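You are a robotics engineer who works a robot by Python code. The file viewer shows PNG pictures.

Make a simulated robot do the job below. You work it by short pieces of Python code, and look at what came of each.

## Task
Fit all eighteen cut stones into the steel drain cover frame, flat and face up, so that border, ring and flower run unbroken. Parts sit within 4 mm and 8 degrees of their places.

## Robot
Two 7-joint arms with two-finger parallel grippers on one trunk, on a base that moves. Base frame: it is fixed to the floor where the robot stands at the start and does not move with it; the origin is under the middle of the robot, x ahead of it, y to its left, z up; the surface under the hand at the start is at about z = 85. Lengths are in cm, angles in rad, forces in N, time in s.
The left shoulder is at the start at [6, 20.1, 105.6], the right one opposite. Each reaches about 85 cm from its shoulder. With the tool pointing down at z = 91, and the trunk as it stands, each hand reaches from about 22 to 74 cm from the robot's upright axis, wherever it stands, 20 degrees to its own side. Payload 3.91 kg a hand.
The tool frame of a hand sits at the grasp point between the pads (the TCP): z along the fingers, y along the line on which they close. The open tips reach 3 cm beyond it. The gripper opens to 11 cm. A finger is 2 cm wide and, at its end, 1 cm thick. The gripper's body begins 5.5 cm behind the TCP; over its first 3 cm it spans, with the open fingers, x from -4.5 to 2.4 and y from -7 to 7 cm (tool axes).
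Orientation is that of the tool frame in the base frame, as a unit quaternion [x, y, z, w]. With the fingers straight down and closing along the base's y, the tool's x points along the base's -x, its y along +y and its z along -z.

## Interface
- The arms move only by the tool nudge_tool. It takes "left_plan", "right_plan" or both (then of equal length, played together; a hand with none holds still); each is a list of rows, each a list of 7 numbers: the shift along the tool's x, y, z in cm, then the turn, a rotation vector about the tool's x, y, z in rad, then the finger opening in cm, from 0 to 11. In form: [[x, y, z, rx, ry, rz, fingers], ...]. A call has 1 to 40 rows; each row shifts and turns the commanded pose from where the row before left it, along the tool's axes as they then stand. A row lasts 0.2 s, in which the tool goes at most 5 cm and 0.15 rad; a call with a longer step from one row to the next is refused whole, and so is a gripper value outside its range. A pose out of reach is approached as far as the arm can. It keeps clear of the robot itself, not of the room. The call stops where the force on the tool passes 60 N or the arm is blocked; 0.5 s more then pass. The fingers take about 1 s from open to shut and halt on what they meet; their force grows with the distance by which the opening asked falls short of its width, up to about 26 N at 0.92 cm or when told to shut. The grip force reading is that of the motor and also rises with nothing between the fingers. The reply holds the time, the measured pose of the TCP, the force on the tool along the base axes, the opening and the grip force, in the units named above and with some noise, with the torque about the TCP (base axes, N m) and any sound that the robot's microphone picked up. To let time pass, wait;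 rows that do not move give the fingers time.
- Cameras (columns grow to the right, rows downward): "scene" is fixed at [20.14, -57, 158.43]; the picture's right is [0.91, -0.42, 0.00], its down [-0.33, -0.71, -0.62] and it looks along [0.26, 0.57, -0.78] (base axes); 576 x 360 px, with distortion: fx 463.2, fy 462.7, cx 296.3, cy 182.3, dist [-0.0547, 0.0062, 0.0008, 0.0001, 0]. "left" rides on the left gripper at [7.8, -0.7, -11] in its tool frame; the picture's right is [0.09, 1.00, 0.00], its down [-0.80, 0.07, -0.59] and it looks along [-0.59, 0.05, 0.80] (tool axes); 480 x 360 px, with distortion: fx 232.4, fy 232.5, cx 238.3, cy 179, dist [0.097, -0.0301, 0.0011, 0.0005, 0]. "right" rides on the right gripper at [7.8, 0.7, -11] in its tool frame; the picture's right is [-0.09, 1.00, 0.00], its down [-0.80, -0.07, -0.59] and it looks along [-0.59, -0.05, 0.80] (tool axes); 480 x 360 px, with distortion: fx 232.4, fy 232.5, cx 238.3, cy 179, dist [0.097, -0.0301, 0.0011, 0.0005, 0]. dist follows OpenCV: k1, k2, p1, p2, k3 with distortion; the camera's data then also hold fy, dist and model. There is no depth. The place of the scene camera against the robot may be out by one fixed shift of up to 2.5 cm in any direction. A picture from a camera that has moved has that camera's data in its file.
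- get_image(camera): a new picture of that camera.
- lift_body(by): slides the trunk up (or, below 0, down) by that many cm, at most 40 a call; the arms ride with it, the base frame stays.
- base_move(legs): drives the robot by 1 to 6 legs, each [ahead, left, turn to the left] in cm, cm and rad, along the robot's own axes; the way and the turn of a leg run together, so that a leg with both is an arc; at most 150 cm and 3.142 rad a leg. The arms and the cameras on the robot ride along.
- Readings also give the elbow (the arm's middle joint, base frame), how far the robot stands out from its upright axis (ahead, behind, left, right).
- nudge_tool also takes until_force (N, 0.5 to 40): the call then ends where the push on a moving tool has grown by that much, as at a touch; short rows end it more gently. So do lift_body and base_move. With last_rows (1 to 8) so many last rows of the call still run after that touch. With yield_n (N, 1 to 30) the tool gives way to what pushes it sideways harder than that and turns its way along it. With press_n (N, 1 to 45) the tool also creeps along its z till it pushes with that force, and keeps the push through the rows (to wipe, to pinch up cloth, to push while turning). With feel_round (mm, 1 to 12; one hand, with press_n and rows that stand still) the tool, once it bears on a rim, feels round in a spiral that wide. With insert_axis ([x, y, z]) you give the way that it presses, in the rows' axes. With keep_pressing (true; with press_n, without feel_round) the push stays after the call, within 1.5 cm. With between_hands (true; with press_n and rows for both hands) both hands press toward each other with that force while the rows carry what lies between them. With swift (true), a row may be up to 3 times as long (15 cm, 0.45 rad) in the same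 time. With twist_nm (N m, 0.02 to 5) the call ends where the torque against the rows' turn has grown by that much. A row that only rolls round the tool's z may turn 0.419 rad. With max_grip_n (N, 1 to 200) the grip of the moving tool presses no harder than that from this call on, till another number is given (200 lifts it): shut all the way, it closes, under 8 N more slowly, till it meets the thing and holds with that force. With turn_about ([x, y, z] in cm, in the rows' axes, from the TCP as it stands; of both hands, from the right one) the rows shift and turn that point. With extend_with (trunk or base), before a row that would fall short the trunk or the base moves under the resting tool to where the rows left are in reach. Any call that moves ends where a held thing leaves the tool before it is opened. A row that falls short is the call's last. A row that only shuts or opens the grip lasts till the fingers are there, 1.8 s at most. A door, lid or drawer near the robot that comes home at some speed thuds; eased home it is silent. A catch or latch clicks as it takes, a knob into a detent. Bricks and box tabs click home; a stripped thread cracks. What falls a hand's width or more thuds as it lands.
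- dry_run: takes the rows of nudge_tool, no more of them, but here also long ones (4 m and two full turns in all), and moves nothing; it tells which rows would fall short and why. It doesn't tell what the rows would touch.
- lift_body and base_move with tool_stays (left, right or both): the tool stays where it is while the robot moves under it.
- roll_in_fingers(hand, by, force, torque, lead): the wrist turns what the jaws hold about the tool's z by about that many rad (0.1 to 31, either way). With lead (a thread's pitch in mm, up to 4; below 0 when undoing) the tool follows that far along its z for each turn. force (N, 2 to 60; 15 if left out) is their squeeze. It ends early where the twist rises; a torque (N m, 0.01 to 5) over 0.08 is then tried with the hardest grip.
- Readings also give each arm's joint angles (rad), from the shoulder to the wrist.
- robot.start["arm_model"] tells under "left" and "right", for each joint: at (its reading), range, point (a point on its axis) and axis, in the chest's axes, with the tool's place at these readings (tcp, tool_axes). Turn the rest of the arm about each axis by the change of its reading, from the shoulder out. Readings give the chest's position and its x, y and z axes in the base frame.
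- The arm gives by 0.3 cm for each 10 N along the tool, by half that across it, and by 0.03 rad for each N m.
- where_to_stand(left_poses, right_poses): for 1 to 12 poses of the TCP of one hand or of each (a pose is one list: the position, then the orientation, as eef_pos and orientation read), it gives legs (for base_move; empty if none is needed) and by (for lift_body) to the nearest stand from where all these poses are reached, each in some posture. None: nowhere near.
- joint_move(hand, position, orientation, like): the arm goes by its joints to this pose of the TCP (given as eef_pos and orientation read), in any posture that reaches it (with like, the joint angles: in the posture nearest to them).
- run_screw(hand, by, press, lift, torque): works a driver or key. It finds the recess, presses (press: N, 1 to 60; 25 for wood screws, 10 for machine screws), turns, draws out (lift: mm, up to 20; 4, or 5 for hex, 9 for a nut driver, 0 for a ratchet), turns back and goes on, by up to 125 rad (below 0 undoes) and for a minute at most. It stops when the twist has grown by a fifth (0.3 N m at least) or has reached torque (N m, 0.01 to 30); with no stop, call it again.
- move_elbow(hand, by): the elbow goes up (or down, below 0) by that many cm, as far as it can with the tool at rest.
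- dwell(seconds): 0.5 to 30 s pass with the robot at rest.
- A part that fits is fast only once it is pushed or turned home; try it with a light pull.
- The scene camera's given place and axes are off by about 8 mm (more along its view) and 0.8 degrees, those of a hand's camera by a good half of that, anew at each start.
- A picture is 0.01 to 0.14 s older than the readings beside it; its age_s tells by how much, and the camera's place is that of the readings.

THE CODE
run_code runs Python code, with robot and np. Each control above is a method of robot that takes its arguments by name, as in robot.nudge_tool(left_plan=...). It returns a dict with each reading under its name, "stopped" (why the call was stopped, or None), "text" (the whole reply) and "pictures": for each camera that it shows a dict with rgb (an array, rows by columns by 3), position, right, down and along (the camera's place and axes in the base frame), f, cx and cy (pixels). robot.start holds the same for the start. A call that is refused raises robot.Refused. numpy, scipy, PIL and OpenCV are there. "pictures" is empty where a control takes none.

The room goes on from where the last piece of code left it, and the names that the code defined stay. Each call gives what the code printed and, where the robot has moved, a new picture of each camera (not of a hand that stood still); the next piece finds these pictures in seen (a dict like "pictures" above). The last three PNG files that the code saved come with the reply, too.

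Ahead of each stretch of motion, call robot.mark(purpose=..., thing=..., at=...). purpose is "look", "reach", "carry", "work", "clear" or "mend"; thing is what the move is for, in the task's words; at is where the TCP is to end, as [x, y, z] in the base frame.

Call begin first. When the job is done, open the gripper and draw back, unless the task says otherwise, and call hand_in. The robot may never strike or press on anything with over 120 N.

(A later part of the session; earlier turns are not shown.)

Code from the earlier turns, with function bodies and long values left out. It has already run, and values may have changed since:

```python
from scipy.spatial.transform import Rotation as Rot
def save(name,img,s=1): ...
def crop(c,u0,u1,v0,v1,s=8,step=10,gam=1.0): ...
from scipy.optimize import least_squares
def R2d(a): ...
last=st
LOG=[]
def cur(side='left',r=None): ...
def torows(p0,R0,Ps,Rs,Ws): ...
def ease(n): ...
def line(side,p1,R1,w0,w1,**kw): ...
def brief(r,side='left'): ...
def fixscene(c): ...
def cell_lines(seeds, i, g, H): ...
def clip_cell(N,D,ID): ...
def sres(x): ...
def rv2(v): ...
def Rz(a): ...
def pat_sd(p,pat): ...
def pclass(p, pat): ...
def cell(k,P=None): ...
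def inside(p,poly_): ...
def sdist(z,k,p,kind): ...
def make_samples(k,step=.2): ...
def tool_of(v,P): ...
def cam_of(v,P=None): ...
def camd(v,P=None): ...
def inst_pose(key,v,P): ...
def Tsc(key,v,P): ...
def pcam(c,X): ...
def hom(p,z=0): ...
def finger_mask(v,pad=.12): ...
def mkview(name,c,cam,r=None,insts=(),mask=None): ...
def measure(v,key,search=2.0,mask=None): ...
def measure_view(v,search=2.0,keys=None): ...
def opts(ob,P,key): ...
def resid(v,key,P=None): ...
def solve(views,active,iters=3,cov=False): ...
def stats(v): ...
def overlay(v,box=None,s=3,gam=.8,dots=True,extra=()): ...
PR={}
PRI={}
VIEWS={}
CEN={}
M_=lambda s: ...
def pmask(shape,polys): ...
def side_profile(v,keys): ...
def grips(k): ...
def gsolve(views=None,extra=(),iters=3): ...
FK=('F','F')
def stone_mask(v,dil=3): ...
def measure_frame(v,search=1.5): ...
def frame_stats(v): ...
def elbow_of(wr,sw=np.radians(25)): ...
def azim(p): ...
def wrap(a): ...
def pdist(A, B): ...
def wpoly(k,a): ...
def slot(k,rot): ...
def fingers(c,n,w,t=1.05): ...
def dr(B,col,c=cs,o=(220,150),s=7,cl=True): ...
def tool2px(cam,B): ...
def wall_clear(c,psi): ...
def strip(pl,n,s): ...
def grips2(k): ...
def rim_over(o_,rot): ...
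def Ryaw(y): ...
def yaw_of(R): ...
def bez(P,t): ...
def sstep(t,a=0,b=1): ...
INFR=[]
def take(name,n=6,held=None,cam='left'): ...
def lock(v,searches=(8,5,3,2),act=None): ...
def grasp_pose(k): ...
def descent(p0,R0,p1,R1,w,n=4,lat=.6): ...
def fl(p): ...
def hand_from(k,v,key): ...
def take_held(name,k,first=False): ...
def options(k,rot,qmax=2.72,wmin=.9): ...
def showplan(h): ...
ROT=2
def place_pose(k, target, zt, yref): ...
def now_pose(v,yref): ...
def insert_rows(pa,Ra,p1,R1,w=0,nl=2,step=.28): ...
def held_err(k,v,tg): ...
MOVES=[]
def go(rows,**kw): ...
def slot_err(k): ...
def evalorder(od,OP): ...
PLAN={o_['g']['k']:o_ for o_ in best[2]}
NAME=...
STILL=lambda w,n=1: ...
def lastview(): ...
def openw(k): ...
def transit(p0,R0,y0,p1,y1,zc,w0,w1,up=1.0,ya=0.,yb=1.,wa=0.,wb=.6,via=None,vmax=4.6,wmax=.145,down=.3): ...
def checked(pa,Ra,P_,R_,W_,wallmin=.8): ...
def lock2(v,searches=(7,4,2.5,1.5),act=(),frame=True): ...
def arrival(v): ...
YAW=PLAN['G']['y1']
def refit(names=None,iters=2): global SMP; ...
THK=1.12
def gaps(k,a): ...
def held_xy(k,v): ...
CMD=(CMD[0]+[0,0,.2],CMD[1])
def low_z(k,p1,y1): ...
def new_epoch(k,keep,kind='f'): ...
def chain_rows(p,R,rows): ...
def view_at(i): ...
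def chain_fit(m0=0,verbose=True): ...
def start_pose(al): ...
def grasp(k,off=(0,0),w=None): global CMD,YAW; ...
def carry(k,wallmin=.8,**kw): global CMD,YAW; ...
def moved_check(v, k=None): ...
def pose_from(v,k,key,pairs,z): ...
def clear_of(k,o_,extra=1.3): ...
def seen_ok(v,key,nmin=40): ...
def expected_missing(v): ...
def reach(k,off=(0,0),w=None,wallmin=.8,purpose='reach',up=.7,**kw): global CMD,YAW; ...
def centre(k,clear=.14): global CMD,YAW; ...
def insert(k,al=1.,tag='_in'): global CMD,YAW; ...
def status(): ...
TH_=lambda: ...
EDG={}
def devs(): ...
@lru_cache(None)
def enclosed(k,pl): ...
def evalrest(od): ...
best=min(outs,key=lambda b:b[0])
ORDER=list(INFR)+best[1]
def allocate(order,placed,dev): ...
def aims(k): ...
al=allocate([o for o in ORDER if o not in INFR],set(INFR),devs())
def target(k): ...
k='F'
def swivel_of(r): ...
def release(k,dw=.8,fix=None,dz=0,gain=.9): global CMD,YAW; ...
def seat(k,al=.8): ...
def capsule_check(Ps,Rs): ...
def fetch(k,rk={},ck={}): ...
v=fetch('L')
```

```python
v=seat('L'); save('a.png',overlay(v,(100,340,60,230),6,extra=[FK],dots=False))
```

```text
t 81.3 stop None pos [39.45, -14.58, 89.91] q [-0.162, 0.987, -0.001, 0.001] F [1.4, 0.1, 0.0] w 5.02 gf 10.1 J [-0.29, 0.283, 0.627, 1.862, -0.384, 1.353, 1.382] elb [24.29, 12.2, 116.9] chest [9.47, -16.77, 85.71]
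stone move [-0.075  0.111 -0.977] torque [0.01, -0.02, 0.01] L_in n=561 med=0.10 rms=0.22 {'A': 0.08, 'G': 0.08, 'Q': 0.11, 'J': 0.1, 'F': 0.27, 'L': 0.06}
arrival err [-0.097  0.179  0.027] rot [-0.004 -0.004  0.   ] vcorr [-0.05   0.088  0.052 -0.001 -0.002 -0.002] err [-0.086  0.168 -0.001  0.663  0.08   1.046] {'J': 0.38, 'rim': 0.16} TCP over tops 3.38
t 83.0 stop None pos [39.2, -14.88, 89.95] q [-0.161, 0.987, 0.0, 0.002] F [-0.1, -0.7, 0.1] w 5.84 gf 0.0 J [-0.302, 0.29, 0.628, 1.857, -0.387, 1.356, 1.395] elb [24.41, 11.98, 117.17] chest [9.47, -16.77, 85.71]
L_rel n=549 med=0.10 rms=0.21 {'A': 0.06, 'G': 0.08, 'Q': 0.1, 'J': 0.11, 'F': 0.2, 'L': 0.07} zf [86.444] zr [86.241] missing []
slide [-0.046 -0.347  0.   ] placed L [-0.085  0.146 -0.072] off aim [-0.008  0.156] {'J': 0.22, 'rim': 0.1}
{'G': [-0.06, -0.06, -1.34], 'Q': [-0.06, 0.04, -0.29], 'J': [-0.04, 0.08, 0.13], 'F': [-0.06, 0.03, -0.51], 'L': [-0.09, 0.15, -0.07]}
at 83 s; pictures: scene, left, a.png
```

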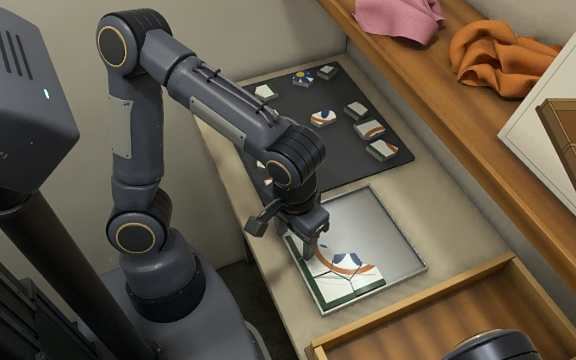

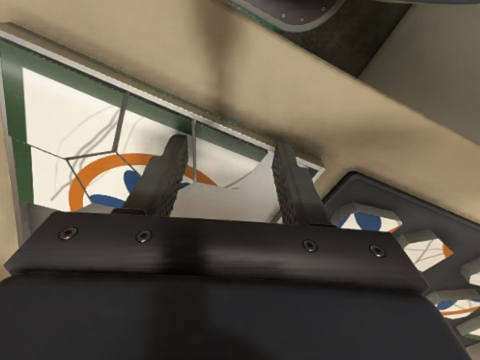

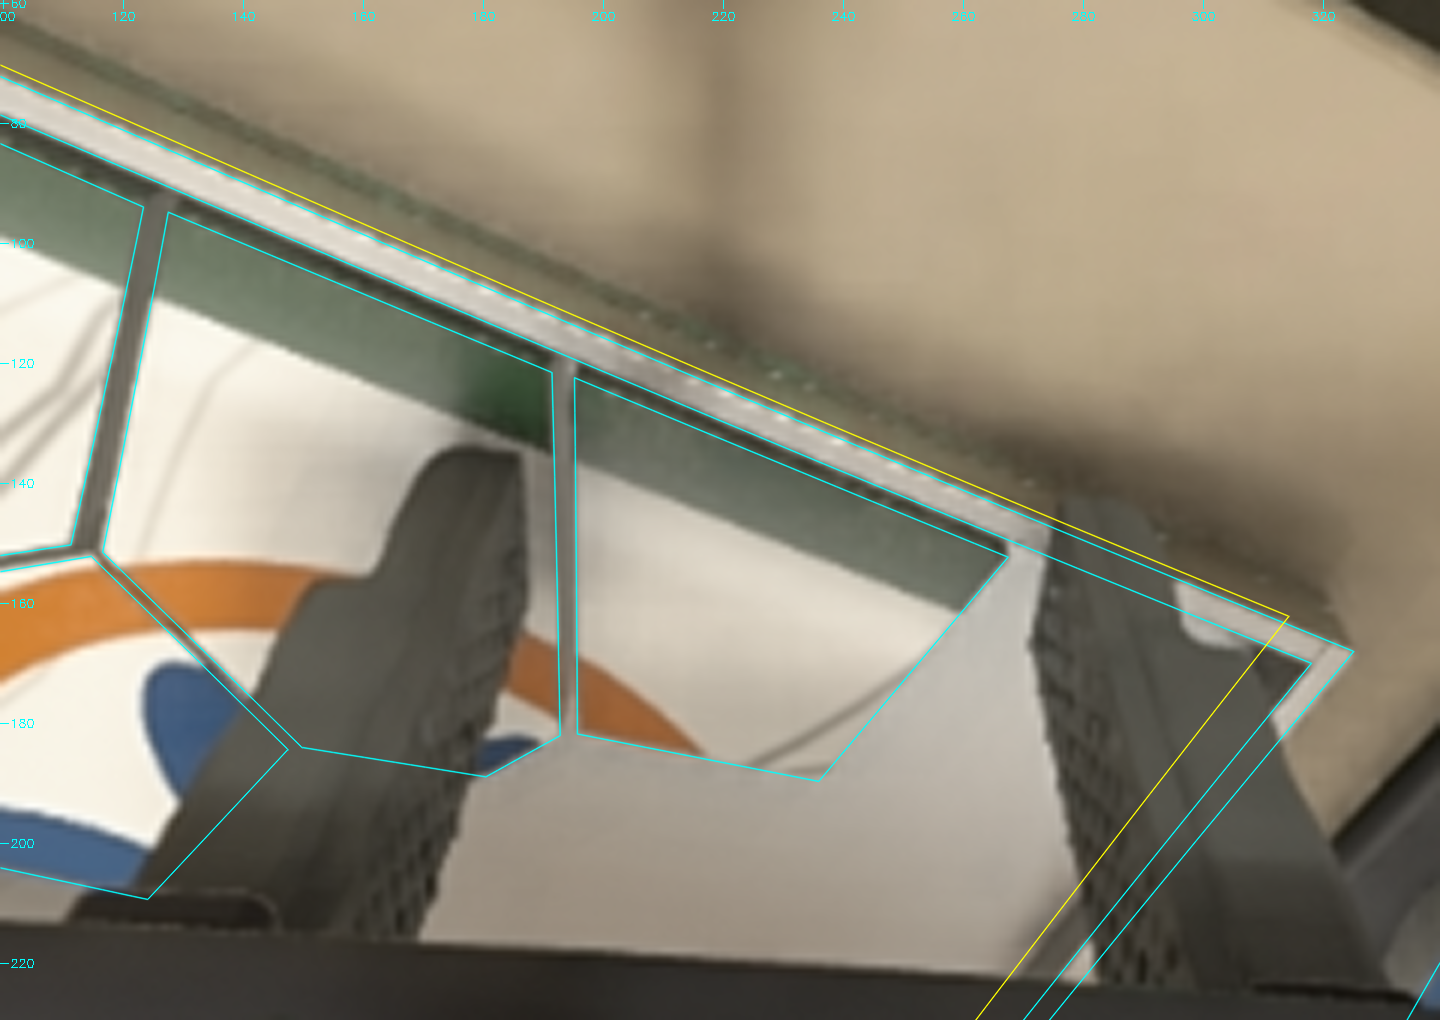

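```python
prev=None; DATA=[]
for j,(li,rows) in enumerate(MOVES):
    vv=view_at(li); pt,Rt=tool_of(vv,PR)
    if prev is not None:
        pc,Rc=chain_rows(prev[0],prev[1],rows); d=pc-prev[0]; e=pt-pc; er=Rot.from_matrix(Rt@Rc.T).as_rotvec()*1000
        dq=(np.array(LOG[li]['left_joint angles'])-np.array(LOG[li-1]['left_joint angles']))*1000
        print('%-8s'%vv['name'],np.round(d,2),'err',np.round(e,2),np.round(er),np.round(dq) if np.linalg.norm(d)<3 else '')
    prev=(pt,Rt)
chain_fit(0)
print(held_xy('L',VIEWS['L_in'])[:2]+(tool_of(VIEWS['L_rel'],PR)[0]-tool_of(VIEWS['L_in'],PR)[0])[:2]-PR[('f','L')][:2])
```

```text
G_rel    [0. 0. 0.] err [-0.01 -0.02 -0.01] [-1.  0. -8.] [ 2.  2.  2.  0.  1. -2. -7.]
Q_pre    [25.99 44.12  1.14] err [-0.04  0.07 -0.08] [3. 5. 7.] 
Q_grip   [ 0.07  0.04 -1.49] err [-0.    0.01  0.04] [-3.  3. -2.] [ 19.   0.   2.  44.   7. -46.  -2.]
Q_hov    [-21.52 -41.63   1.41] err [-0.02  0.03 -0.01] [-0. -9. -4.] 
Q_in     [-0.06 -0.06 -0.96] err [-0.11 -0.03  0.11] [-5.  4.  6.] [  5.   7.  -3.  17.  10. -24.   7.]
Q_in2    [0.  0.  0.2] err [ 0.04  0.06 -0.19] [ 3. -1.  1.] [ 0. -2.  0.  0. -2.  3.  0.]
Q_rel    [ 0.08 -0.03  0.06] err [-0.04 -0.05 -0.02] [ 2.  3. -3.] [ 0.  6.  0. -7.  0.  6. -8.]
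J_pre0   [12.62 23.58  0.9 ] err [-0.02  0.08  0.12] [-3. -4.  1.] 
J_grip0  [ 0.05 -0.04 -1.42] err [ 0.14 -0.02 -0.12] [ 4. -1.  2.] [  3.  12. -12.  31. -11. -42.   8.]
J_pre    [-1.47  4.1   1.53] err [ 0.05 -0.03 -0.02] [ 3.  4. -1.] 
J_grip   [-0.11  0.05 -1.45] err [-0.04 -0.08  0.05] [-2. -1. -2.] [ 14.   2.  -4.  41.  -4. -45.   0.]
J_hov    [-15.08 -24.75   1.3 ] err [-0.12 -0.13 -0.05] [-0. -2. -2.] 
J_cen    [ 0.01  0.17 -0.08] err [ 0.05 -0.05  0.02] [ 0.  0. -1.] [ 3. -2. -2.  3.  0. -4. -4.]
J_in     [-0.04  0.1  -0.66] err [-0.05  0.07  0.03] [ 1. -1. -1.] [  4.  -2.  -3.  20.  -3. -19.   2.]
J_rel    [ 0.03 -0.06 -0.  ] err [0.   0.11 0.04] [-1. -2.  7.] [ 0. -1. -2.  1.  0. -2.  7.]
F_pre    [ 7.58 21.33  0.96] err [ 0.16  0.13 -0.08] [-2. -1. -1.] 
F_grip   [-0.01 -0.07 -1.5 ] err [ 0.01 -0.1   0.03] [2. 3. 1.] [  3.  14.  -5.  32.  -7. -39.  11.]
F_hov    [ -0.92 -27.45   1.36] err [-0.19  0.02  0.05] [-4.  3. -2.] 
F_in     [-0.02 -0.02 -0.87] err [ 0.08 -0.03 -0.06] [ 7. -3. -6.] [  1.  10.  -9.  16. -11. -16.   2.]
F_rel    [-0.17 -0.06  0.  ] err [-0.04  0.01 -0.03] [-4. -5.  6.] [ -1.  -7.  -2.  14.   0. -10.  16.]
L_pre    [11.46 46.6   1.11] err [ 0.24  0.03 -0.07] [-3.  5. -1.] 
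L_grip   [-0.12 -0.03 -1.5 ] err [ 0.03 -0.08  0.09] [ 3. -1. -0.] [ 12.   0.  -5.  46.   0. -48.   9.]
L_hov    [-20.11 -35.47   1.49] err [-0.13 -0.08 -0.04] [-1.  5. -2.] 
L_in     [-0.08  0.11 -0.98] err [-0.1   0.2   0.03] [-3. -6.  1.] [  7.  -8.  -7.  38.  -4. -38.   8.]
L_rel    [-0.04 -0.31  0.  ] err [-0.12 -0.01  0.03] [ 4. -0. -2.] [-12.   7.   1.  -5.  -3.   3.  13.]
G_in2    [-0.079  0.06  -0.011] [ 1.185 -2.633  5.219]
G_rel    [-0.088  0.035 -0.017] [-0.143 -2.289 -3.111]
Q_pre    [ 0.007  0.023 -0.044] [2.816 2.964 3.422]
Q_grip   [ 0.002  0.034 -0.008] [0.142 5.88  1.752]
Q_hov    [0.065 0.022 0.1  ] [ 0.054 -2.964 -2.252]
Q_in     [-0.045 -0.006  0.214] [-5.154  1.16   3.38 ]
Q_in2    [-0.002  0.055  0.021] [-2.539  0.547  4.579]
Q_rel    [-0.04   0.007 -0.001] [-0.962  3.465  1.57 ]
J_pre0   [-0.098  0.104  0.054] [-4.085 -0.739  3.046]
J_grip0  [ 0.047  0.082 -0.069] [-0.281 -1.368  4.76 ]
J_pre    [ 0.076  0.046 -0.089] [2.52  2.699 3.633]
J_grip   [ 0.03  -0.028 -0.036] [0.882 2.106 1.239]
J_hov    [-0.052 -0.181 -0.079] [ 0.549  0.404 -1.17 ]
J_cen    [-0.002 -0.227 -0.059] [ 0.808  0.58  -2.646]
J_in     [-0.05  -0.158 -0.025] [ 2.245 -0.767 -3.267]
J_rel    [-0.05  -0.047  0.019] [ 1.416 -2.665  3.66 ]
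F_pre    [ 0.028  0.114 -0.007] [-0.468 -3.579  2.626]
F_grip   [0.044 0.018 0.027] [ 1.866 -0.159  3.954]
F_hov    [-0.034  0.027  0.028] [-2.264  2.609  2.435]
F_in     [ 0.044 -0.006 -0.037] [ 5.037 -0.191 -3.474]
F_rel    [ 0.005  0.007 -0.062] [ 1.353 -5.361  2.306]
L_pre    [ 0.134  0.059 -0.003] [-1.557 -0.118  1.214]
L_grip   [ 0.165 -0.024  0.091] [ 1.579 -1.341  1.075]
L_hov    [ 0.074 -0.132 -0.031] [ 1.011  3.521 -1.324]
L_in     [-0.031  0.066 -0.003] [-2.47  -2.421 -0.679]
L_rel    [-0.151  0.052  0.029] [ 1.871 -2.549 -2.439]
[-0.096 -0.136]
at 83 s; pictures: none, as the robot has not moved
```

```python
def centre(k,clear=.17,al=.4,tag='_cen'):
    global CMD,YAW
    v=lastview(); pa,Ra,ya=start_pose(al); tg=target(k); p1,y1=place_pose(k,tg,PR['zf'][0]+THK+clear,ya); p1[2]=min(p1[2],pa[2]); R1=Ryaw(y1)
    assert np.linalg.norm(p1-pa)<1.0
    robot.mark(purpose='carry',thing=NAME[k]+' centred over its place',at=fl(p1))
    r=go(descent(pa,Ra,p1,R1,0,n=2,lat=1.)+STILL(0)); brief(r); CMD=(p1,R1); YAW=y1
    v=take(k+tag,held=k); lock2(v,(4,2.5,1.5)); print('centre',p1-pa,stats(v),arrival(v),'err',held_err(k,v,tg),gaps(k,held_xy(k,v)))
    return v
def slide(k,tg=None,gain=1.,tag='_sl'):
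    global CMD,YAW
    v0=lastview(); a=held_xy(k,v0); tg=aims(k)[0] if tg is None else tg; e=tg-a; e[2]=wrap(e[2]); pa,Ra,ya=now_pose(v0,YAW)
    a=a+e*[gain,gain,.6]; R1=Rz(.6*e[2])@Ra; hh=PR[('h',k)]; p1=np.r_[a[:2]-(R1@np.array([hh[0],hh[1],hh[3]]))[:2],pa[2]]
    robot.mark(purpose='carry',thing=NAME[k]+' up to its neighbours',at=fl(p1))
    r=go(descent(pa,Ra,p1,R1,0,n=2,lat=1.)+STILL(0)); brief(r); CMD=(p1,R1)
    v=take(k+tag,held=k); lock2(v,(4,2.5,1.5)); print('slide',e,stats(v),'err',held_err(k,v,tg),gaps(k,held_xy(k,v)),r['left_torque'])
    return v
def seat(k,two=None):
    v=lastview(); e=held_err(k,v,target(k)); assert seen_ok(v,('h',k),30) and not expected_missing(v) and np.abs(e[4:]).max()<1.5
    if two is None: two=aims(k)[2]<.185 or np.linalg.norm(e[:2])>.2
    if two: centre(k)
    v=insert(k,.85 if two else .4)
    F=last['left_wrist_force']; T=last['left_torque']
    assert v['stop'] is None and v['hr']<.22 and F[2]<1.8 and np.hypot(T[0],T[1])<.09,'contact?'
    e=held_err(k,v,aims(k)[0])
    if np.linalg.norm(e[:2])>.07 or abs(e[2])>1.2: slide(k)
    v=release(k,fix=False); status(); return v
def carry(k,wallmin=.8,**kw):
    global CMD,YAW
    vg=lastview(); pa,Ra,ya=start_pose(0); hk=('h',k)
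    p1,y1=place_pose(k,target(k),PR['zf'][0]+THK+.45,PLAN[k]['y1'])
    zc=max(min(PR['zm'][0]+PR[hk][3]+THK+.85,91.2) if max(pa[0],p1[0])>53.5 else 91.8,p1[2]+.2)
    P_,R_,W_=transit(pa,Ra,ya,p1,y1,zc,0,0,up=1.3,down=min(.5,zc-p1[2]-.05),**kw); rows=checked(pa,Ra,P_,R_,W_,wallmin)
    robot.mark(purpose='carry',thing=NAME[k]+' to its place in the frame',at=fl(p1))
    r=go(rows); brief(r); CMD=(p1,Ryaw(y1)); YAW=y1; assert r['stopped'] is None
    vg['obs'].pop(hk,None); vg['xmask']=stone_mask(vg); vg['insts'].remove(hk)
    h0=PR[hk].copy(); h0[4:]*=.5; PRI[hk]=(h0,np.array([.1,.04,.03,.06,.007,.01]))
    v=take(k+'_hov',held=k); lock2(v,(6,4,2.5,1.5),[hk]); refit()
    print(stats(v),{a[1]:(len(ob['p']),round(float(np.median(np.abs(resid(v,a)))),2)) for a,ob in v['obs'].items()},frame_stats(v)); print(arrival(v),'held',PR[hk],'change',PR[hk]-h0,'err',held_err(k,v,target(k)))
    return v
DEPTH=.29
def showal(): print({k:(np.round(a[0],2).tolist(),np.round(a[1]-a[0],2).tolist(),round(float(a[2]),2)) for k,a in allocate([o for o in ORDER if o not in INFR],set(INFR),devs()).items()})
showal()
v=fetch('I'); save('a.png',np.vstack([overlay(VIEWS['I_pre'],s=3),overlay(v,s=3,extra=[FK])]))
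```

```text
{'I': ([0.04, 0.01], [-0.06, -0.1], 0.23), 'B': ([0.01, -0.04], [0.06, -0.08], 0.22), 'R': ([0.01, -0.01], [0.01, -0.01], 0.16), 'O': ([-0.07, 0.02], [0.14, -0.12], 0.21), 'E': ([-0.07, -0.0], [0.08, 0.01], 0.15), 'C': ([-0.07, -0.05], [-0.4, 0.03], 0.12), 'A': ([-0.02, 0.06], [0.06, -0.1], 0.17), 'H': ([0.06, 0.01], [-0.2, -0.04], 0.21), 'D': ([-0.09, 0.05], [0.1, -0.07], 0.22), 'M': ([0.02, 0.04], [-0.07, -0.06], 0.17), 'N': ([-0.12, -0.07], [0.1, 0.11], 0.19), 'K': ([-0.01, 0.01], [-0.01, 0.0], 0.19), 'P': ([-0.06, 0.01], [-0.04, 0.01], 0.16)}
15 rows {'shelf': 3.5, 'wall': 2.4, 'elbow': 6.9, 'q7': 1.4} every row is in reach
t 86.8 stop None pos [50.72, 27.05, 90.77] q [0.74, -0.673, -0.001, 0.004] F [0.2, -0.6, 0.0] w 6.11 gf 0.0 J [0.356, 0.202, -0.002, 1.4, -0.33, 1.428, 1.335] elb [21.25, 17.05, 115.84] chest [9.51, -16.79, 85.68]
I_pre n=441 med=0.12 rms=0.25 arrival err [-0.122  0.045 -0.067] rot [-0.003  0.007  0.001] vcorr [ 0.008  0.047 -0.123 -0.     0.002 -0.   ] stone moved [ 0.    -0.008  0.001] missing []
t 89.3 stop None pos [50.89, 27.03, 89.38] q [0.74, -0.673, 0.0, -0.001] F [1.2, 1.8, 2.0] w 4.73 gf 10.0 J [0.361, 0.206, -0.007, 1.435, -0.33, 1.377, 1.337] elb [21.9, 16.95, 116.16] chest [9.51, -16.79, 85.68]
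I_grip n=428 med=0.09 rms=0.22 arrival err [-0.037  0.079  0.127] rot [ 0.001 -0.002  0.   ] vcorr [0.113 0.054 0.072 0.002 0.002 0.001] held [ 0.124 -0.274 -3.141  2.802  0.005  0.004] change [ 0.088  0.078 -0.     0.036  0.005  0.004] width model 4.83 69 0.05
18 rows {'shelf': 1.4, 'wall': 2.4, 'elbow': 6.6, 'q7': 1.41} every row is in reach
t 93.7 stop None pos [53.06, -25.86, 90.83] q [0.006, 1.0, 0.003, -0.001] F [0.0, -0.1, 0.0] w 4.73 gf 10.0 J [-0.476, 0.81, 0.56, 1.166, -0.597, 1.576, 1.021] elb [36.82, 0.87, 111.59] chest [9.59, -16.74, 85.57]
I_hov n=409 med=0.12 rms=0.43 {'Q': (81, 0.16), 'F': (153, 0.36), 'I': (69, 0.06)} {0: (57, -0.04), 1: (52, -0.95), 10: (22, 0.02), 11: (16, -0.9), 30: (6, 0.42)}
arrival err [ 0.018  0.015 -0.001] rot [0.003 0.003 0.004] vcorr [ 0.041 -0.086 -0.003 -0.     0.     0.   ] held [ 0.102 -0.287 -3.141  2.845  0.003  0.002] change [-0.022 -0.013 -0.     0.043  0.001  0.001] err [0.038 0.009 0.206 1.714 0.306 0.011]
[] {'F': 0.25, 'rim': 0.28} entry clearance 0.2275274553677442
at 94 s; pictures: scene, left, a.png
```

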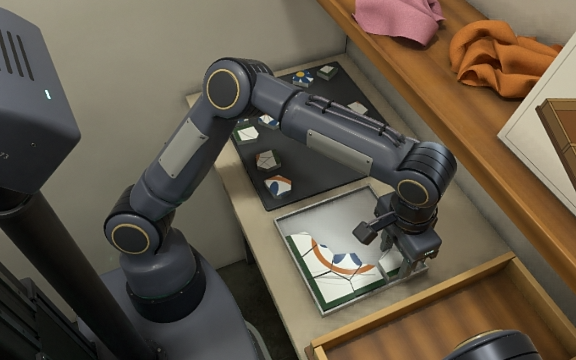

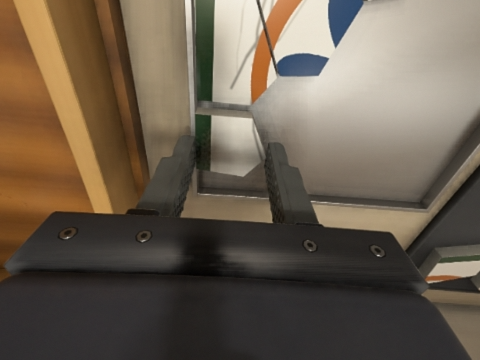

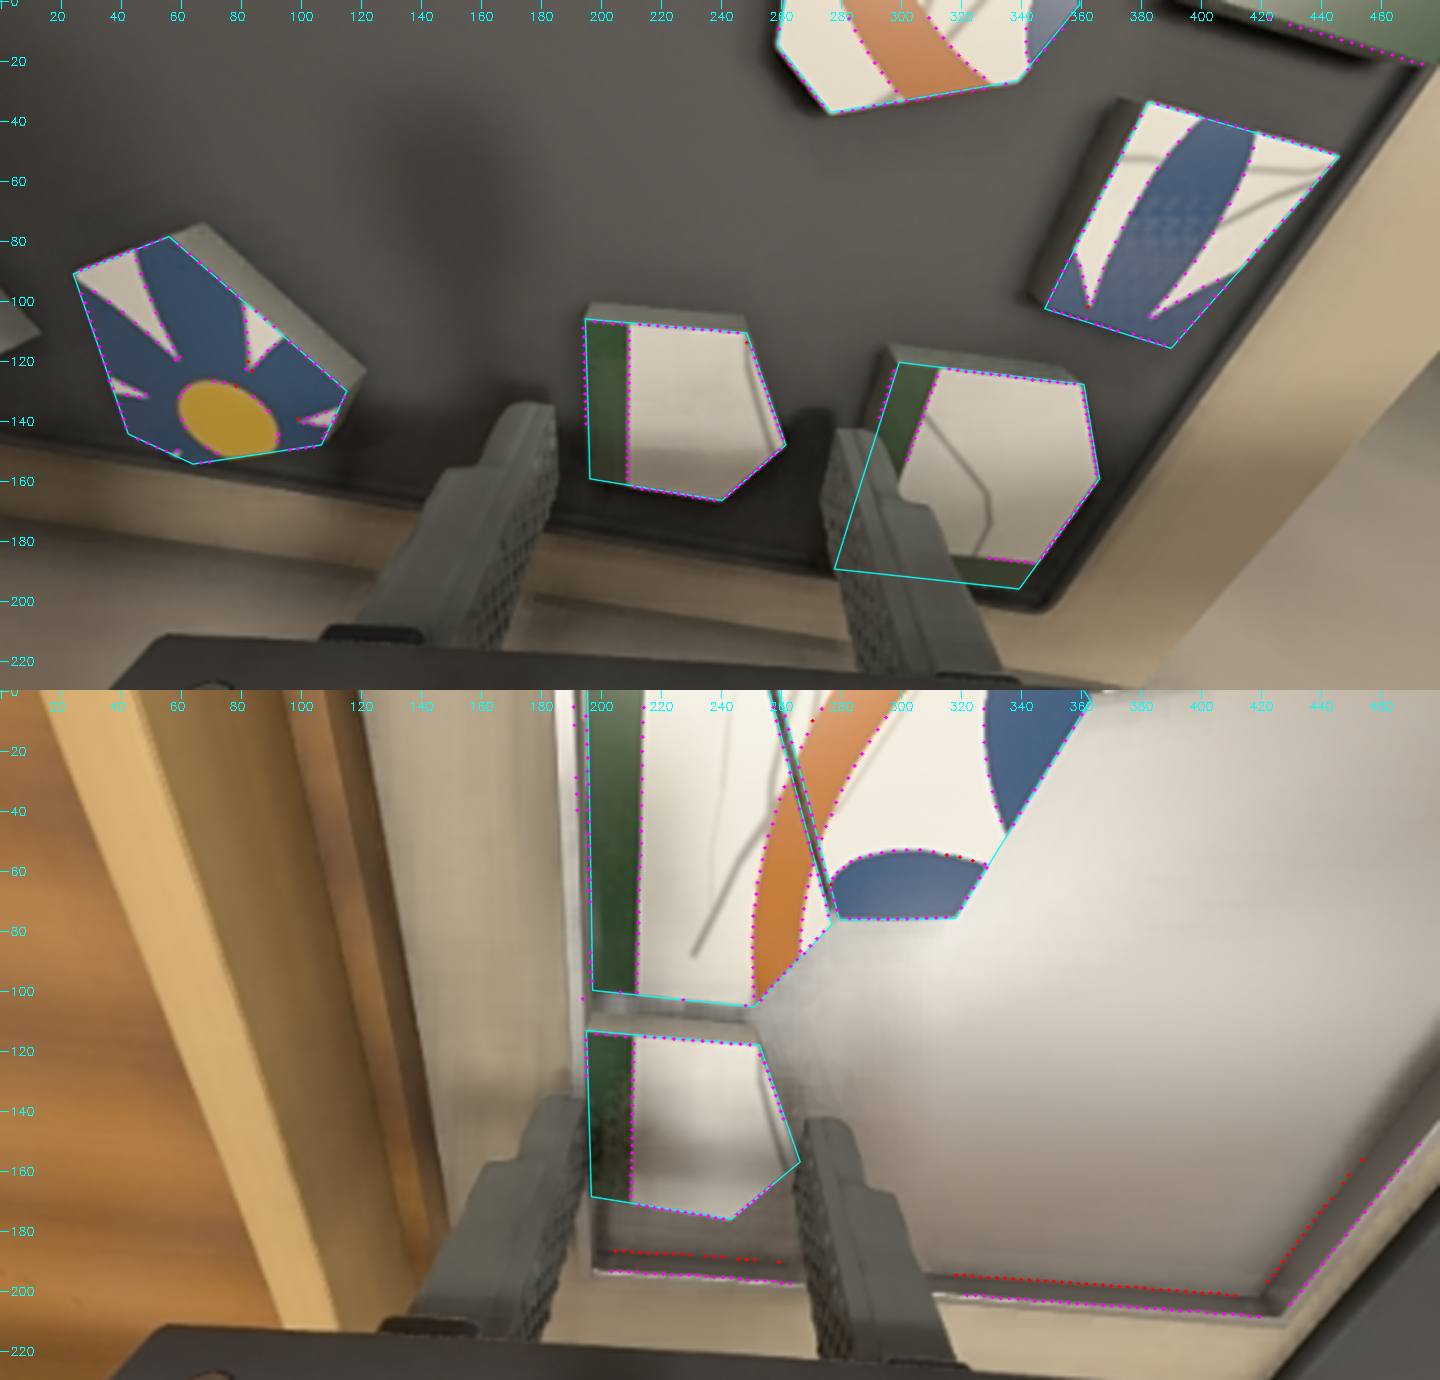

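```python
def fit6(key,views=None):
    vs=[v for v in (views or VIEWS.values()) if key in v['obs']]; a=PR[key]; z0=PR['zf' if key[0]=='f' else 'zm'][0]
    def f(x):
        out=[]
        for v in vs:
            ob=v['obs'][key]; C,Rc=cam_of(v); R=rv2([x[4],x[5],0])@Rz(a[2]+x[3]); t=np.array([a[0]+x[0],a[1]+x[1],z0+x[2]])
            X=opts(ob,PR,key)@np.c_[Rc.T@R,Rc.T@(t-C)].T
            out.append((((pcam(v['c'],X)-ob['uv'])*ob['m']).sum(1)+PR['b_'+v['cam']][0]*ob['wh'])/ob['sig'])
        return np.concatenate(out)
    o=least_squares(f,np.zeros(6),loss='soft_l1'); return np.round(o.x[:3],3),np.round(np.degrees(o.x[3:]),2),round(float(np.median(np.abs(f(np.zeros(6))))),2),round(float(np.median(np.abs(o.fun))),2),len(vs)
for k in INFR: print(k,fit6(('f',k)))
print('on mat',fit6(('m','F')),fit6(('m','G')),fit6(('m','Q')),fit6(('m','I')))
save('a.png',np.hstack([crop(v['c'],170,300,0,125,6,20,.7),crop(VIEWS['L_hov']['c'],0,130,100,225,6,20,.7)]))
```

```text
G (array([0.   , 0.   , 0.001]), array([ 0.01, -0.01, -0.05]), 0.25, 0.25, 11)
Q (array([ 0.   , -0.   ,  0.001]), array([0.03, 0.21, 0.07]), 0.42, 0.44, 12)
J (array([-0.003,  0.003,  0.005]), array([-0.1 , -0.34, -0.2 ]), 0.38, 0.31, 7)
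F (array([ 0.   , -0.   , -0.002]), array([-0.01, -0.05,  0.02]), 0.38, 0.36, 5)
L (array([ 0.083,  0.012, -0.142]), array([-0.58, -1.29, -0.35]), 0.29, 0.26, 1)
on mat (array([-0.   , -0.   ,  0.003]), array([ 0.01,  0.15, -0.  ]), 0.22, 0.21, 12) (array([-0.002,  0.001,  0.005]), array([-0.01, -0.08,  0.05]), 0.15, 0.15, 6) (array([-0.001,  0.002,  0.006]), array([ 0.07,  0.39, -0.1 ]), 0.29, 0.32, 6) (array([-0.001, -0.   , -0.001]), array([ 0.01,  0.17, -0.09]), 0.2, 0.22, 8)
at 94 s; pictures: a.png
```

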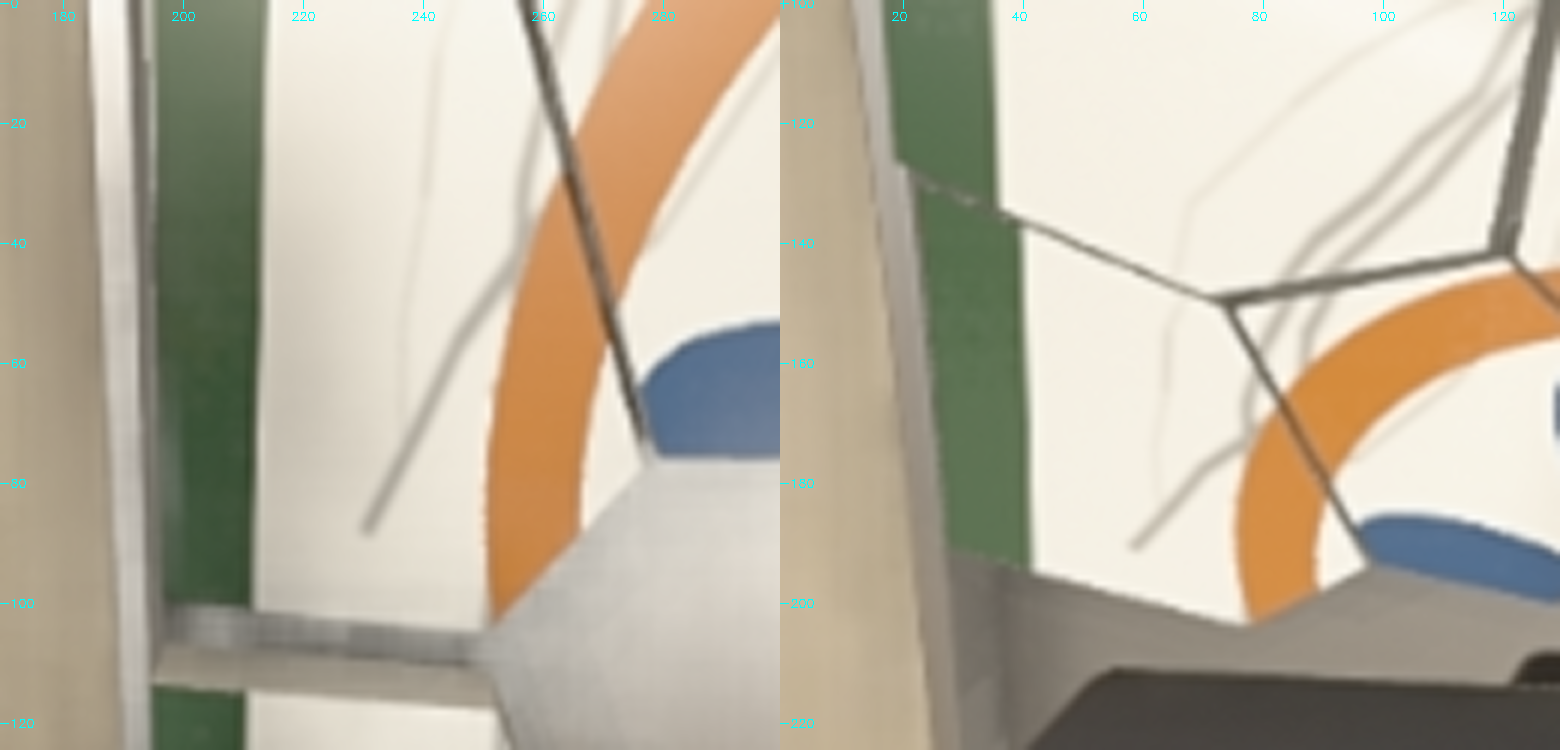

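```python
v=seat('I'); save('a.png',overlay(v,(130,340,20,220),6,extra=[FK],dots=False))
```

```text
t 95.3 stop None pos [53.03, -25.77, 89.57] q [0.006, 1.0, 0.003, -0.001] F [0.0, -0.3, -1.1] w 4.73 gf 10.4 J [-0.466, 0.813, 0.555, 1.201, -0.6, 1.541, 1.028] elb [36.98, 1.12, 111.07] chest [9.6, -16.74, 85.57]
rim move [-0.037  0.    -1.209] torque [0.01, 0.01, -0.02] I_in n=377 med=0.14 rms=0.47 {'Q': 0.18, 'F': 0.77, 'I': 0.05}
arrival err [ 0.016  0.045 -0.068] rot [0.003 0.004 0.005] vcorr [-0.063  0.003  0.063  0.001  0.001 -0.   ] err [ 0.006  0.054  0.276  0.437  0.37  -0.016] {'F': 0.22, 'rim': 0.32} TCP over tops 3.08
t 96.2 stop None pos [53.04, -26.0, 89.8] q [0.011, 1.0, 0.003, -0.001] F [0.2, -0.6, -1.1] w 4.73 gf 9.7 J [-0.471, 0.815, 0.557, 1.196, -0.6, 1.546, 1.021] elb [37.46, 0.8, 111.1] chest [9.59, -16.74, 85.57]
slide [-0.06  -0.149 -0.005] I_sl n=387 med=0.13 rms=0.47 err [-0.021 -0.035 -0.31   0.533  0.322 -0.075] {'F': 0.16, 'rim': 0.14} [-0.01, -0.03, -0.02]
t 96.9 stop None pos [53.01, -26.04, 89.84] q [0.012, 1.0, 0.0, 0.002] F [0.6, -0.7, 0.6] w 5.54 gf 0.0 J [-0.471, 0.812, 0.557, 1.201, -0.604, 1.539, 1.025] elb [37.35, 1.03, 111.31] chest [9.59, -16.74, 85.57]
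I_rel n=426 med=0.11 rms=0.35 {'Q': 0.15, 'F': 0.47, 'I': 0.06} zf [86.462] zr [86.262] missing []
slide [0. 0. 0.] placed I [-0.052 -0.105 -0.716] off aim [-0.005 -0.095] {'F': 0.17, 'rim': 0.07}
{'G': [-0.06, -0.06, -1.36], 'Q': [-0.06, 0.04, -0.31], 'J': [-0.04, 0.09, 0.11], 'F': [-0.07, 0.04, -0.52], 'L': [-0.08, 0.15, -0.07], 'I': [-0.05, -0.11, -0.72]}
at 97 s; pictures: scene, left, a.png
```

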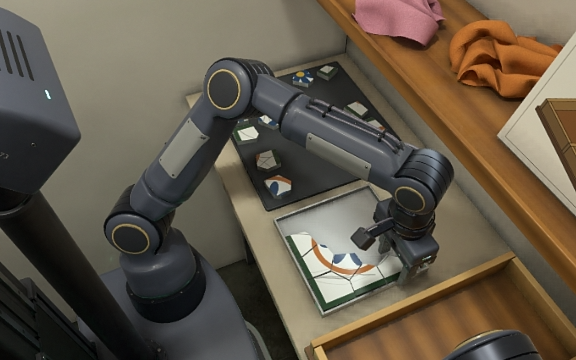

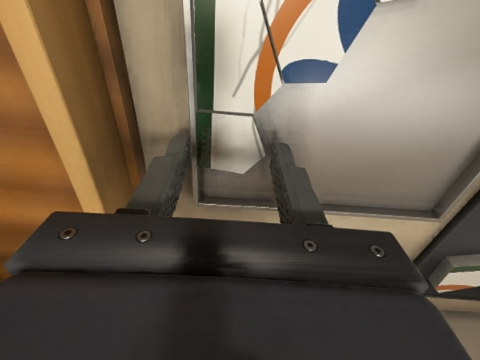

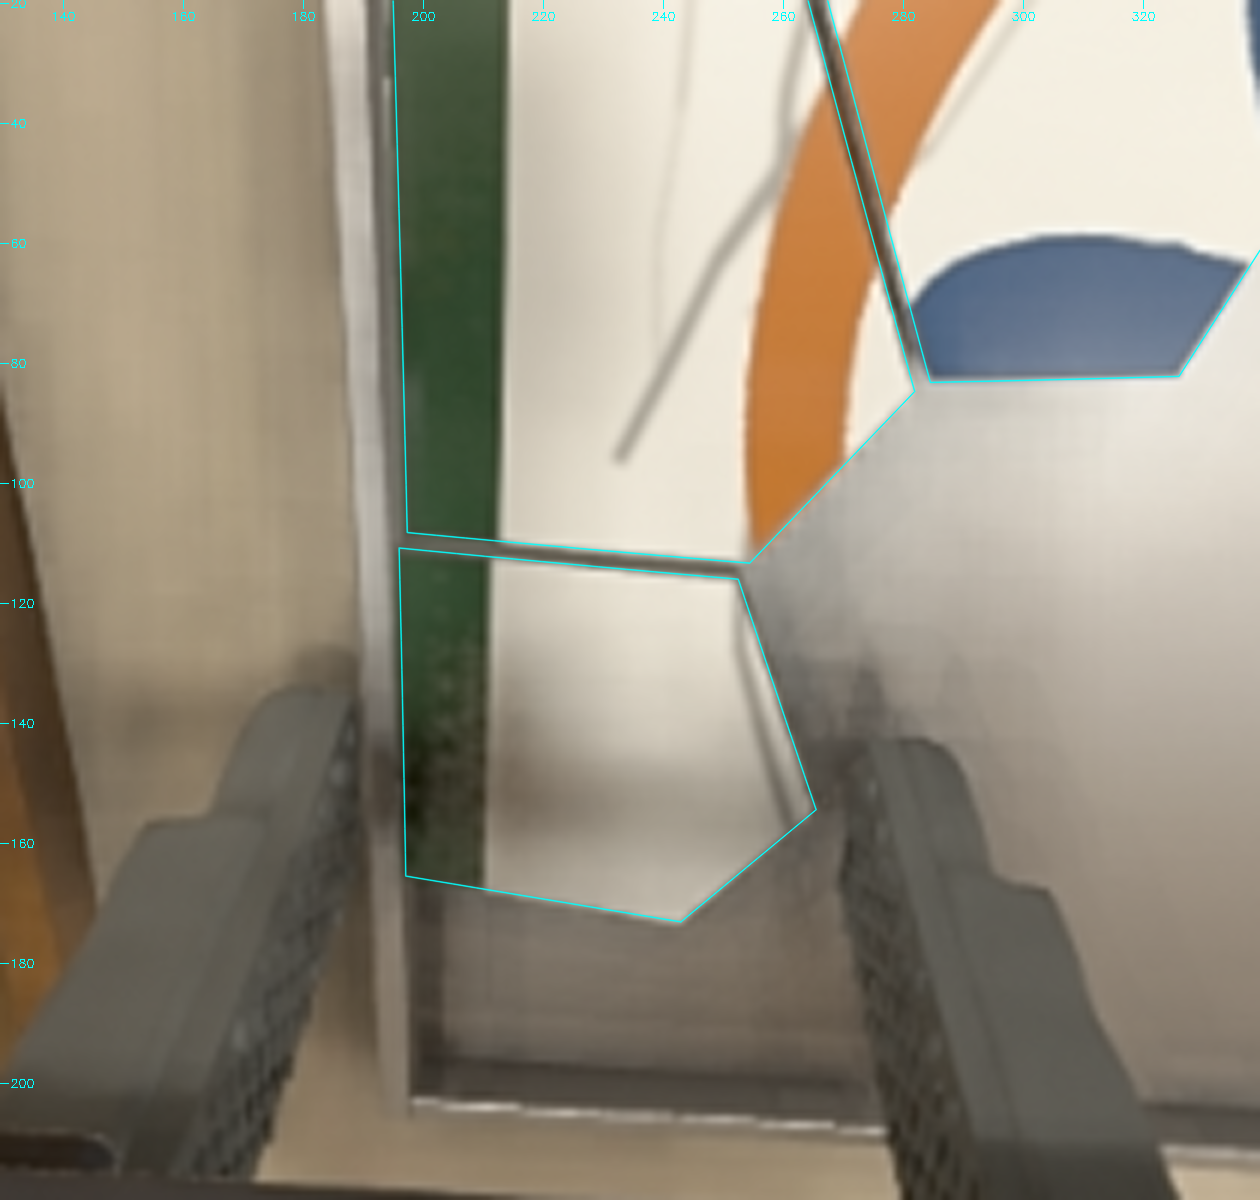

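```python
showal()
v=fetch('B'); save('a.png',np.vstack([overlay(VIEWS['B_pre'],s=3),overlay(v,s=3,extra=[FK])]))
```

```text
{'B': ([0.01, -0.04], [0.09, -0.01], 0.24), 'R': ([0.01, -0.01], [0.01, -0.01], 0.16), 'O': ([-0.07, 0.02], [0.14, -0.12], 0.21), 'E': ([-0.07, 0.0], [0.08, 0.01], 0.15), 'C': ([-0.08, -0.05], [-0.4, 0.03], 0.12), 'A': ([-0.02, 0.07], [0.06, -0.1], 0.17), 'H': ([0.05, 0.01], [-0.19, -0.04], 0.21), 'D': ([-0.09, 0.05], [0.11, -0.06], 0.22), 'M': ([0.01, 0.04], [-0.08, -0.06], 0.17), 'N': ([-0.13, -0.06], [0.1, 0.11], 0.18), 'K': ([-0.01, 0.01], [-0.01, 0.01], 0.19), 'P': ([-0.06, 0.01], [-0.04, 0.01], 0.16)}
13 rows {'shelf': 1.8, 'wall': 19.3, 'elbow': 7.9, 'q7': 0.92} every row is in reach
t 100.4 stop None pos [43.52, 6.64, 90.79] q [0.397, 0.918, -0.003, 0.002] F [-0.4, 0.5, -0.1] w 7.12 gf 0.1 J [0.375, -0.045, 0.562, 1.887, -0.321, 1.368, -0.559] elb [13.85, 14.65, 117.46] chest [9.56, -16.78, 85.68]
B_pre n=349 med=0.08 rms=0.19 arrival err [ 0.036  0.064 -0.043] rot [-0.005 -0.    -0.001] vcorr [-0.104 -0.01  -0.038 -0.001  0.001 -0.002] stone moved [ 0.001 -0.001 -0.   ] missing []
t 102.8 stop None pos [43.4, 6.59, 89.22] q [0.397, 0.918, 0.002, 0.0] F [-0.3, -0.3, 0.1] w 5.75 gf 10.1 J [0.375, -0.035, 0.557, 1.927, -0.34, 1.321, -0.545] elb [14.1, 14.53, 117.63] chest [9.56, -16.77, 85.68]
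B_grip n=269 med=0.06 rms=0.16 arrival err [-0.058  0.049  0.021] rot [ 0.002  0.001 -0.003] vcorr [ 0.034 -0.014 -0.068 -0.003  0.001  0.002] held [ 0.007 -0.41  -2.467  2.667  0.007  0.   ] change [ 0.125 -0.    -0.003 -0.13   0.007  0.   ] width model 5.83 69 0.05
13 rows {'shelf': 1.6, 'wall': 15.4, 'elbow': 7.7, 'q7': 0.51} every row is in reach
t 106.1 stop None pos [56.01, -21.89, 90.81] q [0.34, 0.94, 0.0, 0.001] F [0.3, -0.2, -0.6] w 5.75 gf 10.4 J [-0.342, 0.803, 0.642, 1.169, -0.663, 1.593, 0.274] elb [38.29, 4.03, 110.76] chest [9.46, -16.78, 85.66]
B_hov n=450 med=0.09 rms=0.26 {'G': (17, 0.34), 'Q': (57, 0.08), 'F': (99, 0.16), 'I': (57, 0.09), 'B': (74, 0.03)} {0: (49, 0.01), 1: (36, -0.76), 10: (8, 0.16), 11: (5, -0.22), 30: (1, -0.46)}
arrival err [-0.091  0.117 -0.051] rot [-0.003  0.    -0.004] vcorr [ 0.087  0.05   0.015  0.002  0.    -0.002] held [ 0.017 -0.402 -2.466  2.653  0.003  0.001] change [ 0.01   0.008  0.001 -0.014 -0.     0.001] err [-0.088  0.131 -0.172  1.736  0.182  0.285]
[] {'I': 0.28, 'rim': 0.38} entry clearance 0.23886362646595294
at 106 s; pictures: scene, left, a.png
```

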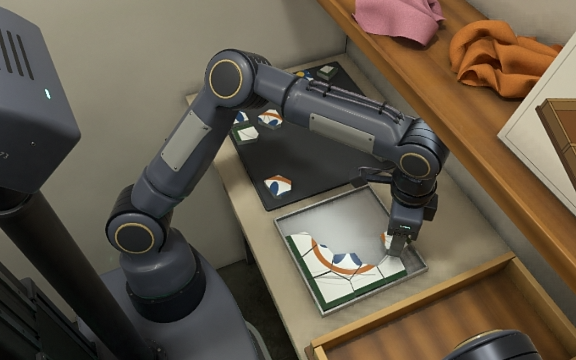

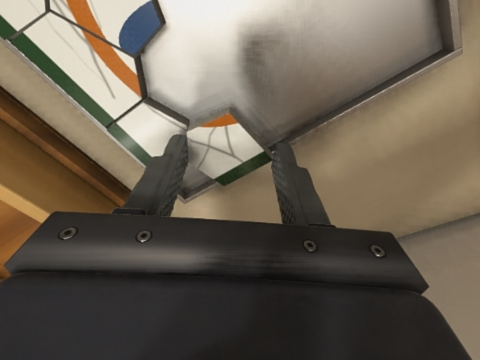

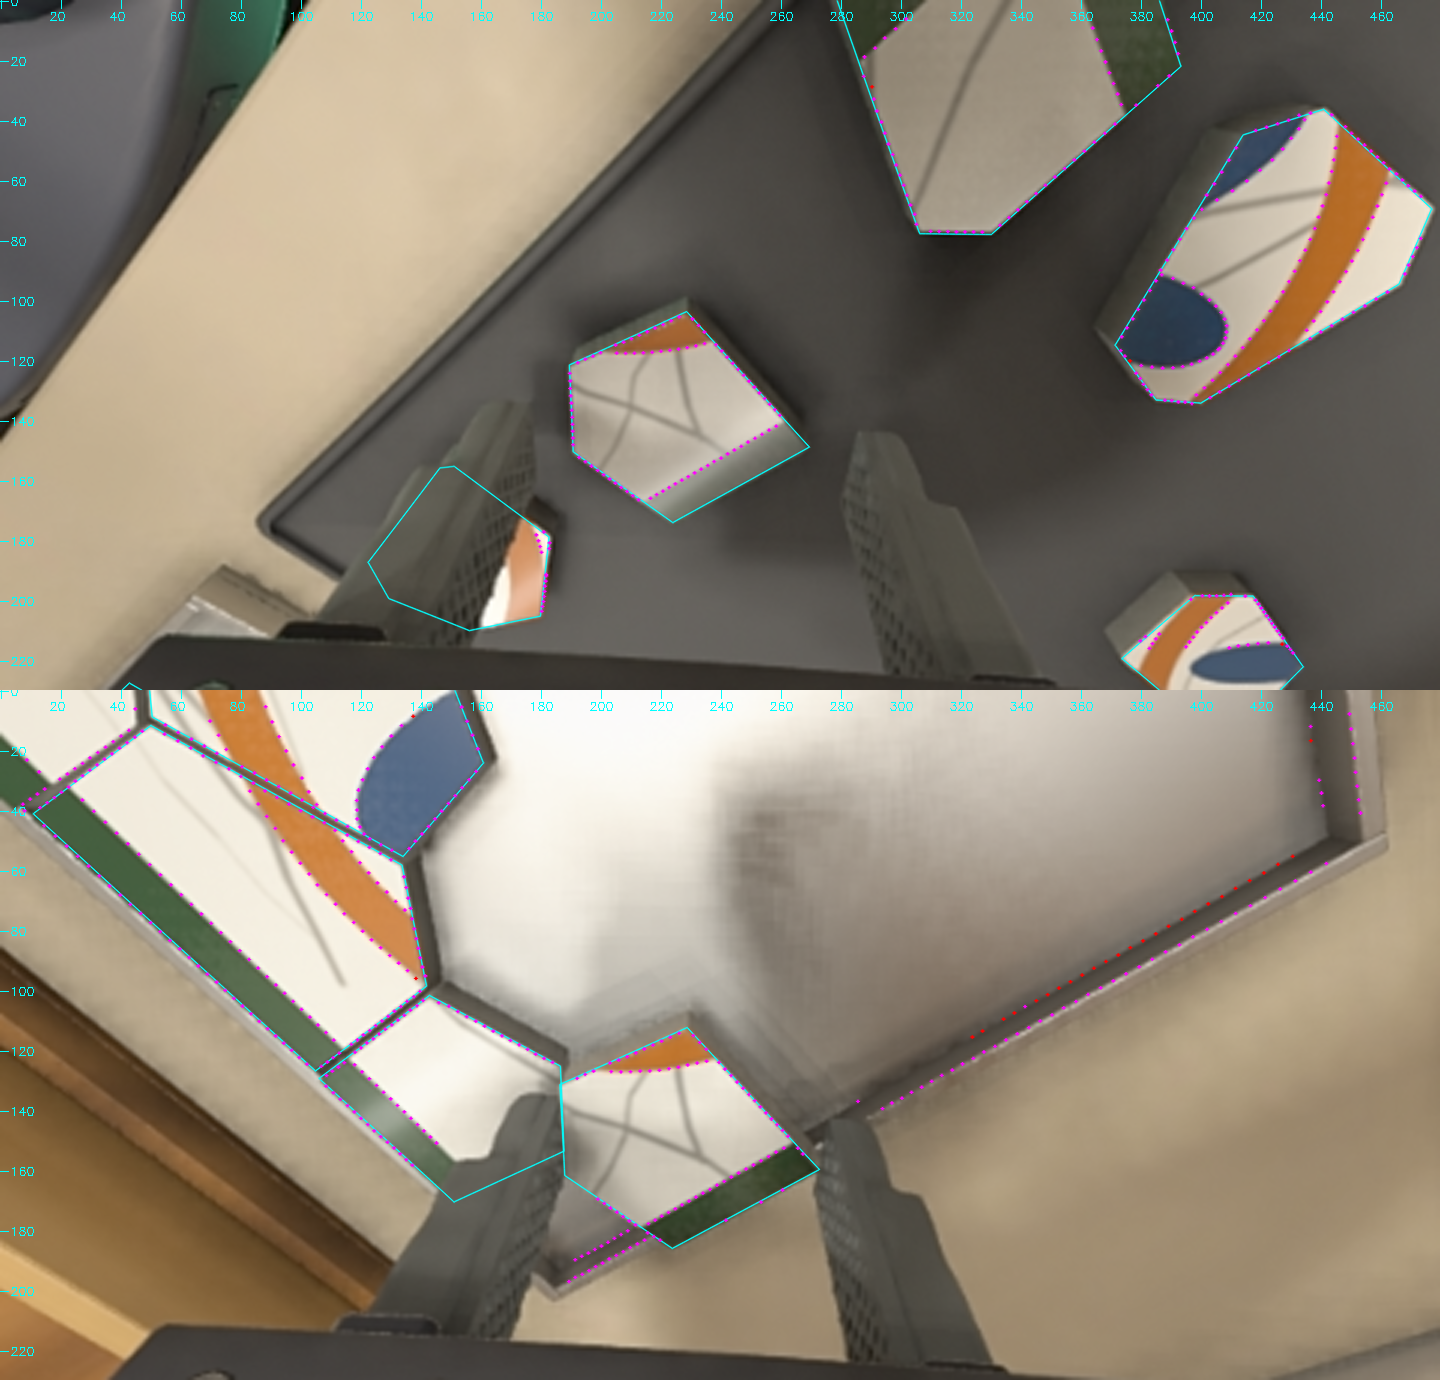

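```python
v=seat('B'); showal(); save('a.png',overlay(v,(100,340,50,220),6,extra=[FK],dots=False))
```

```text
t 107.6 stop None pos [56.09, -22.04, 89.92] q [0.34, 0.94, 0.0, 0.001] F [-0.2, -0.4, -0.3] w 5.75 gf 10.3 J [-0.337, 0.81, 0.637, 1.185, -0.667, 1.573, 0.278] elb [38.5, 3.98, 110.51] chest [9.46, -16.78, 85.66]
stone move [ 0.041 -0.072 -0.866] torque [0.01, 0.0, 0.01] B_in n=451 med=0.10 rms=0.30 {'G': 0.36, 'Q': 0.1, 'F': 0.18, 'I': 0.09, 'B': 0.03}
arrival err [ 0.034  0.066 -0.049] rot [-0.003  0.001 -0.003] vcorr [ 0.041 -0.027 -0.032 -0.001  0.001 -0.   ] err [ 0.032  0.059 -0.18   0.852  0.212  0.275] {'I': 0.3, 'rim': 0.25} TCP over tops 3.30
t 108.4 stop None pos [56.27, -21.98, 89.86] q [0.337, 0.942, 0.001, 0.0] F [-1.2, 0.7, -1.4] w 5.75 gf 10.2 J [-0.342, 0.815, 0.634, 1.175, -0.667, 1.578, 0.283] elb [38.78, 3.93, 110.27] chest [9.46, -16.78, 85.66]
slide [ 0.06  -0.065  0.003] B_sl n=445 med=0.09 rms=0.30 err [-0.002 -0.088  0.262  0.93   0.312  0.212] {'I': 0.21, 'rim': 0.19} [-0.02, 0.01, 0.0]
t 109.2 stop None pos [56.28, -22.03, 89.89] q [0.338, 0.941, 0.0, -0.001] F [0.1, -0.2, -0.1] w 6.56 gf 0.0 J [-0.344, 0.817, 0.634, 1.171, -0.667, 1.581, 0.281] elb [38.78, 3.93, 110.27] chest [9.46, -16.78, 85.66]
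B_rel n=476 med=0.09 rms=0.26 {'G': 0.11, 'Q': 0.06, 'F': 0.21, 'I': 0.05, 'B': 0.06} zf [86.456] zr [86.257] missing []
slide [ 0.  0. -0.] placed B [-0.033 -0.079 -0.326] off aim [-0.028 -0.111] {'I': 0.19, 'rim': 0.21}
{'G': [-0.05, -0.06, -1.3], 'Q': [-0.06, 0.04, -0.34], 'J': [-0.03, 0.08, 0.14], 'F': [-0.08, 0.04, -0.51], 'L': [-0.07, 0.14, -0.05], 'I': [-0.08, -0.1, -0.65], 'B': [-0.03, -0.08, -0.33]}
{'R': ([-0.01, 0.02], [-0.01, 0.01], 0.11), 'O': ([-0.07, 0.05], [0.15, -0.04], 0.22), 'E': ([-0.07, -0.0], [0.1, 0.03], 0.17), 'C': ([-0.08, -0.05], [-0.39, 0.03], 0.12), 'A': ([-0.02, 0.07], [0.05, -0.09], 0.16), 'H': ([0.05, 0.01], [-0.19, -0.04], 0.21), 'D': ([-0.1, 0.06], [0.11, -0.07], 0.22), 'M': ([0.01, 0.05], [-0.08, -0.07], 0.17), 'N': ([-0.12, -0.05], [0.1, 0.09], 0.18), 'K': ([-0.02, 0.01], [-0.01, 0.01], 0.19), 'P': ([-0.06, 0.01], [-0.04, 0.01], 0.16)}
at 109 s; pictures: scene, left, a.png
```

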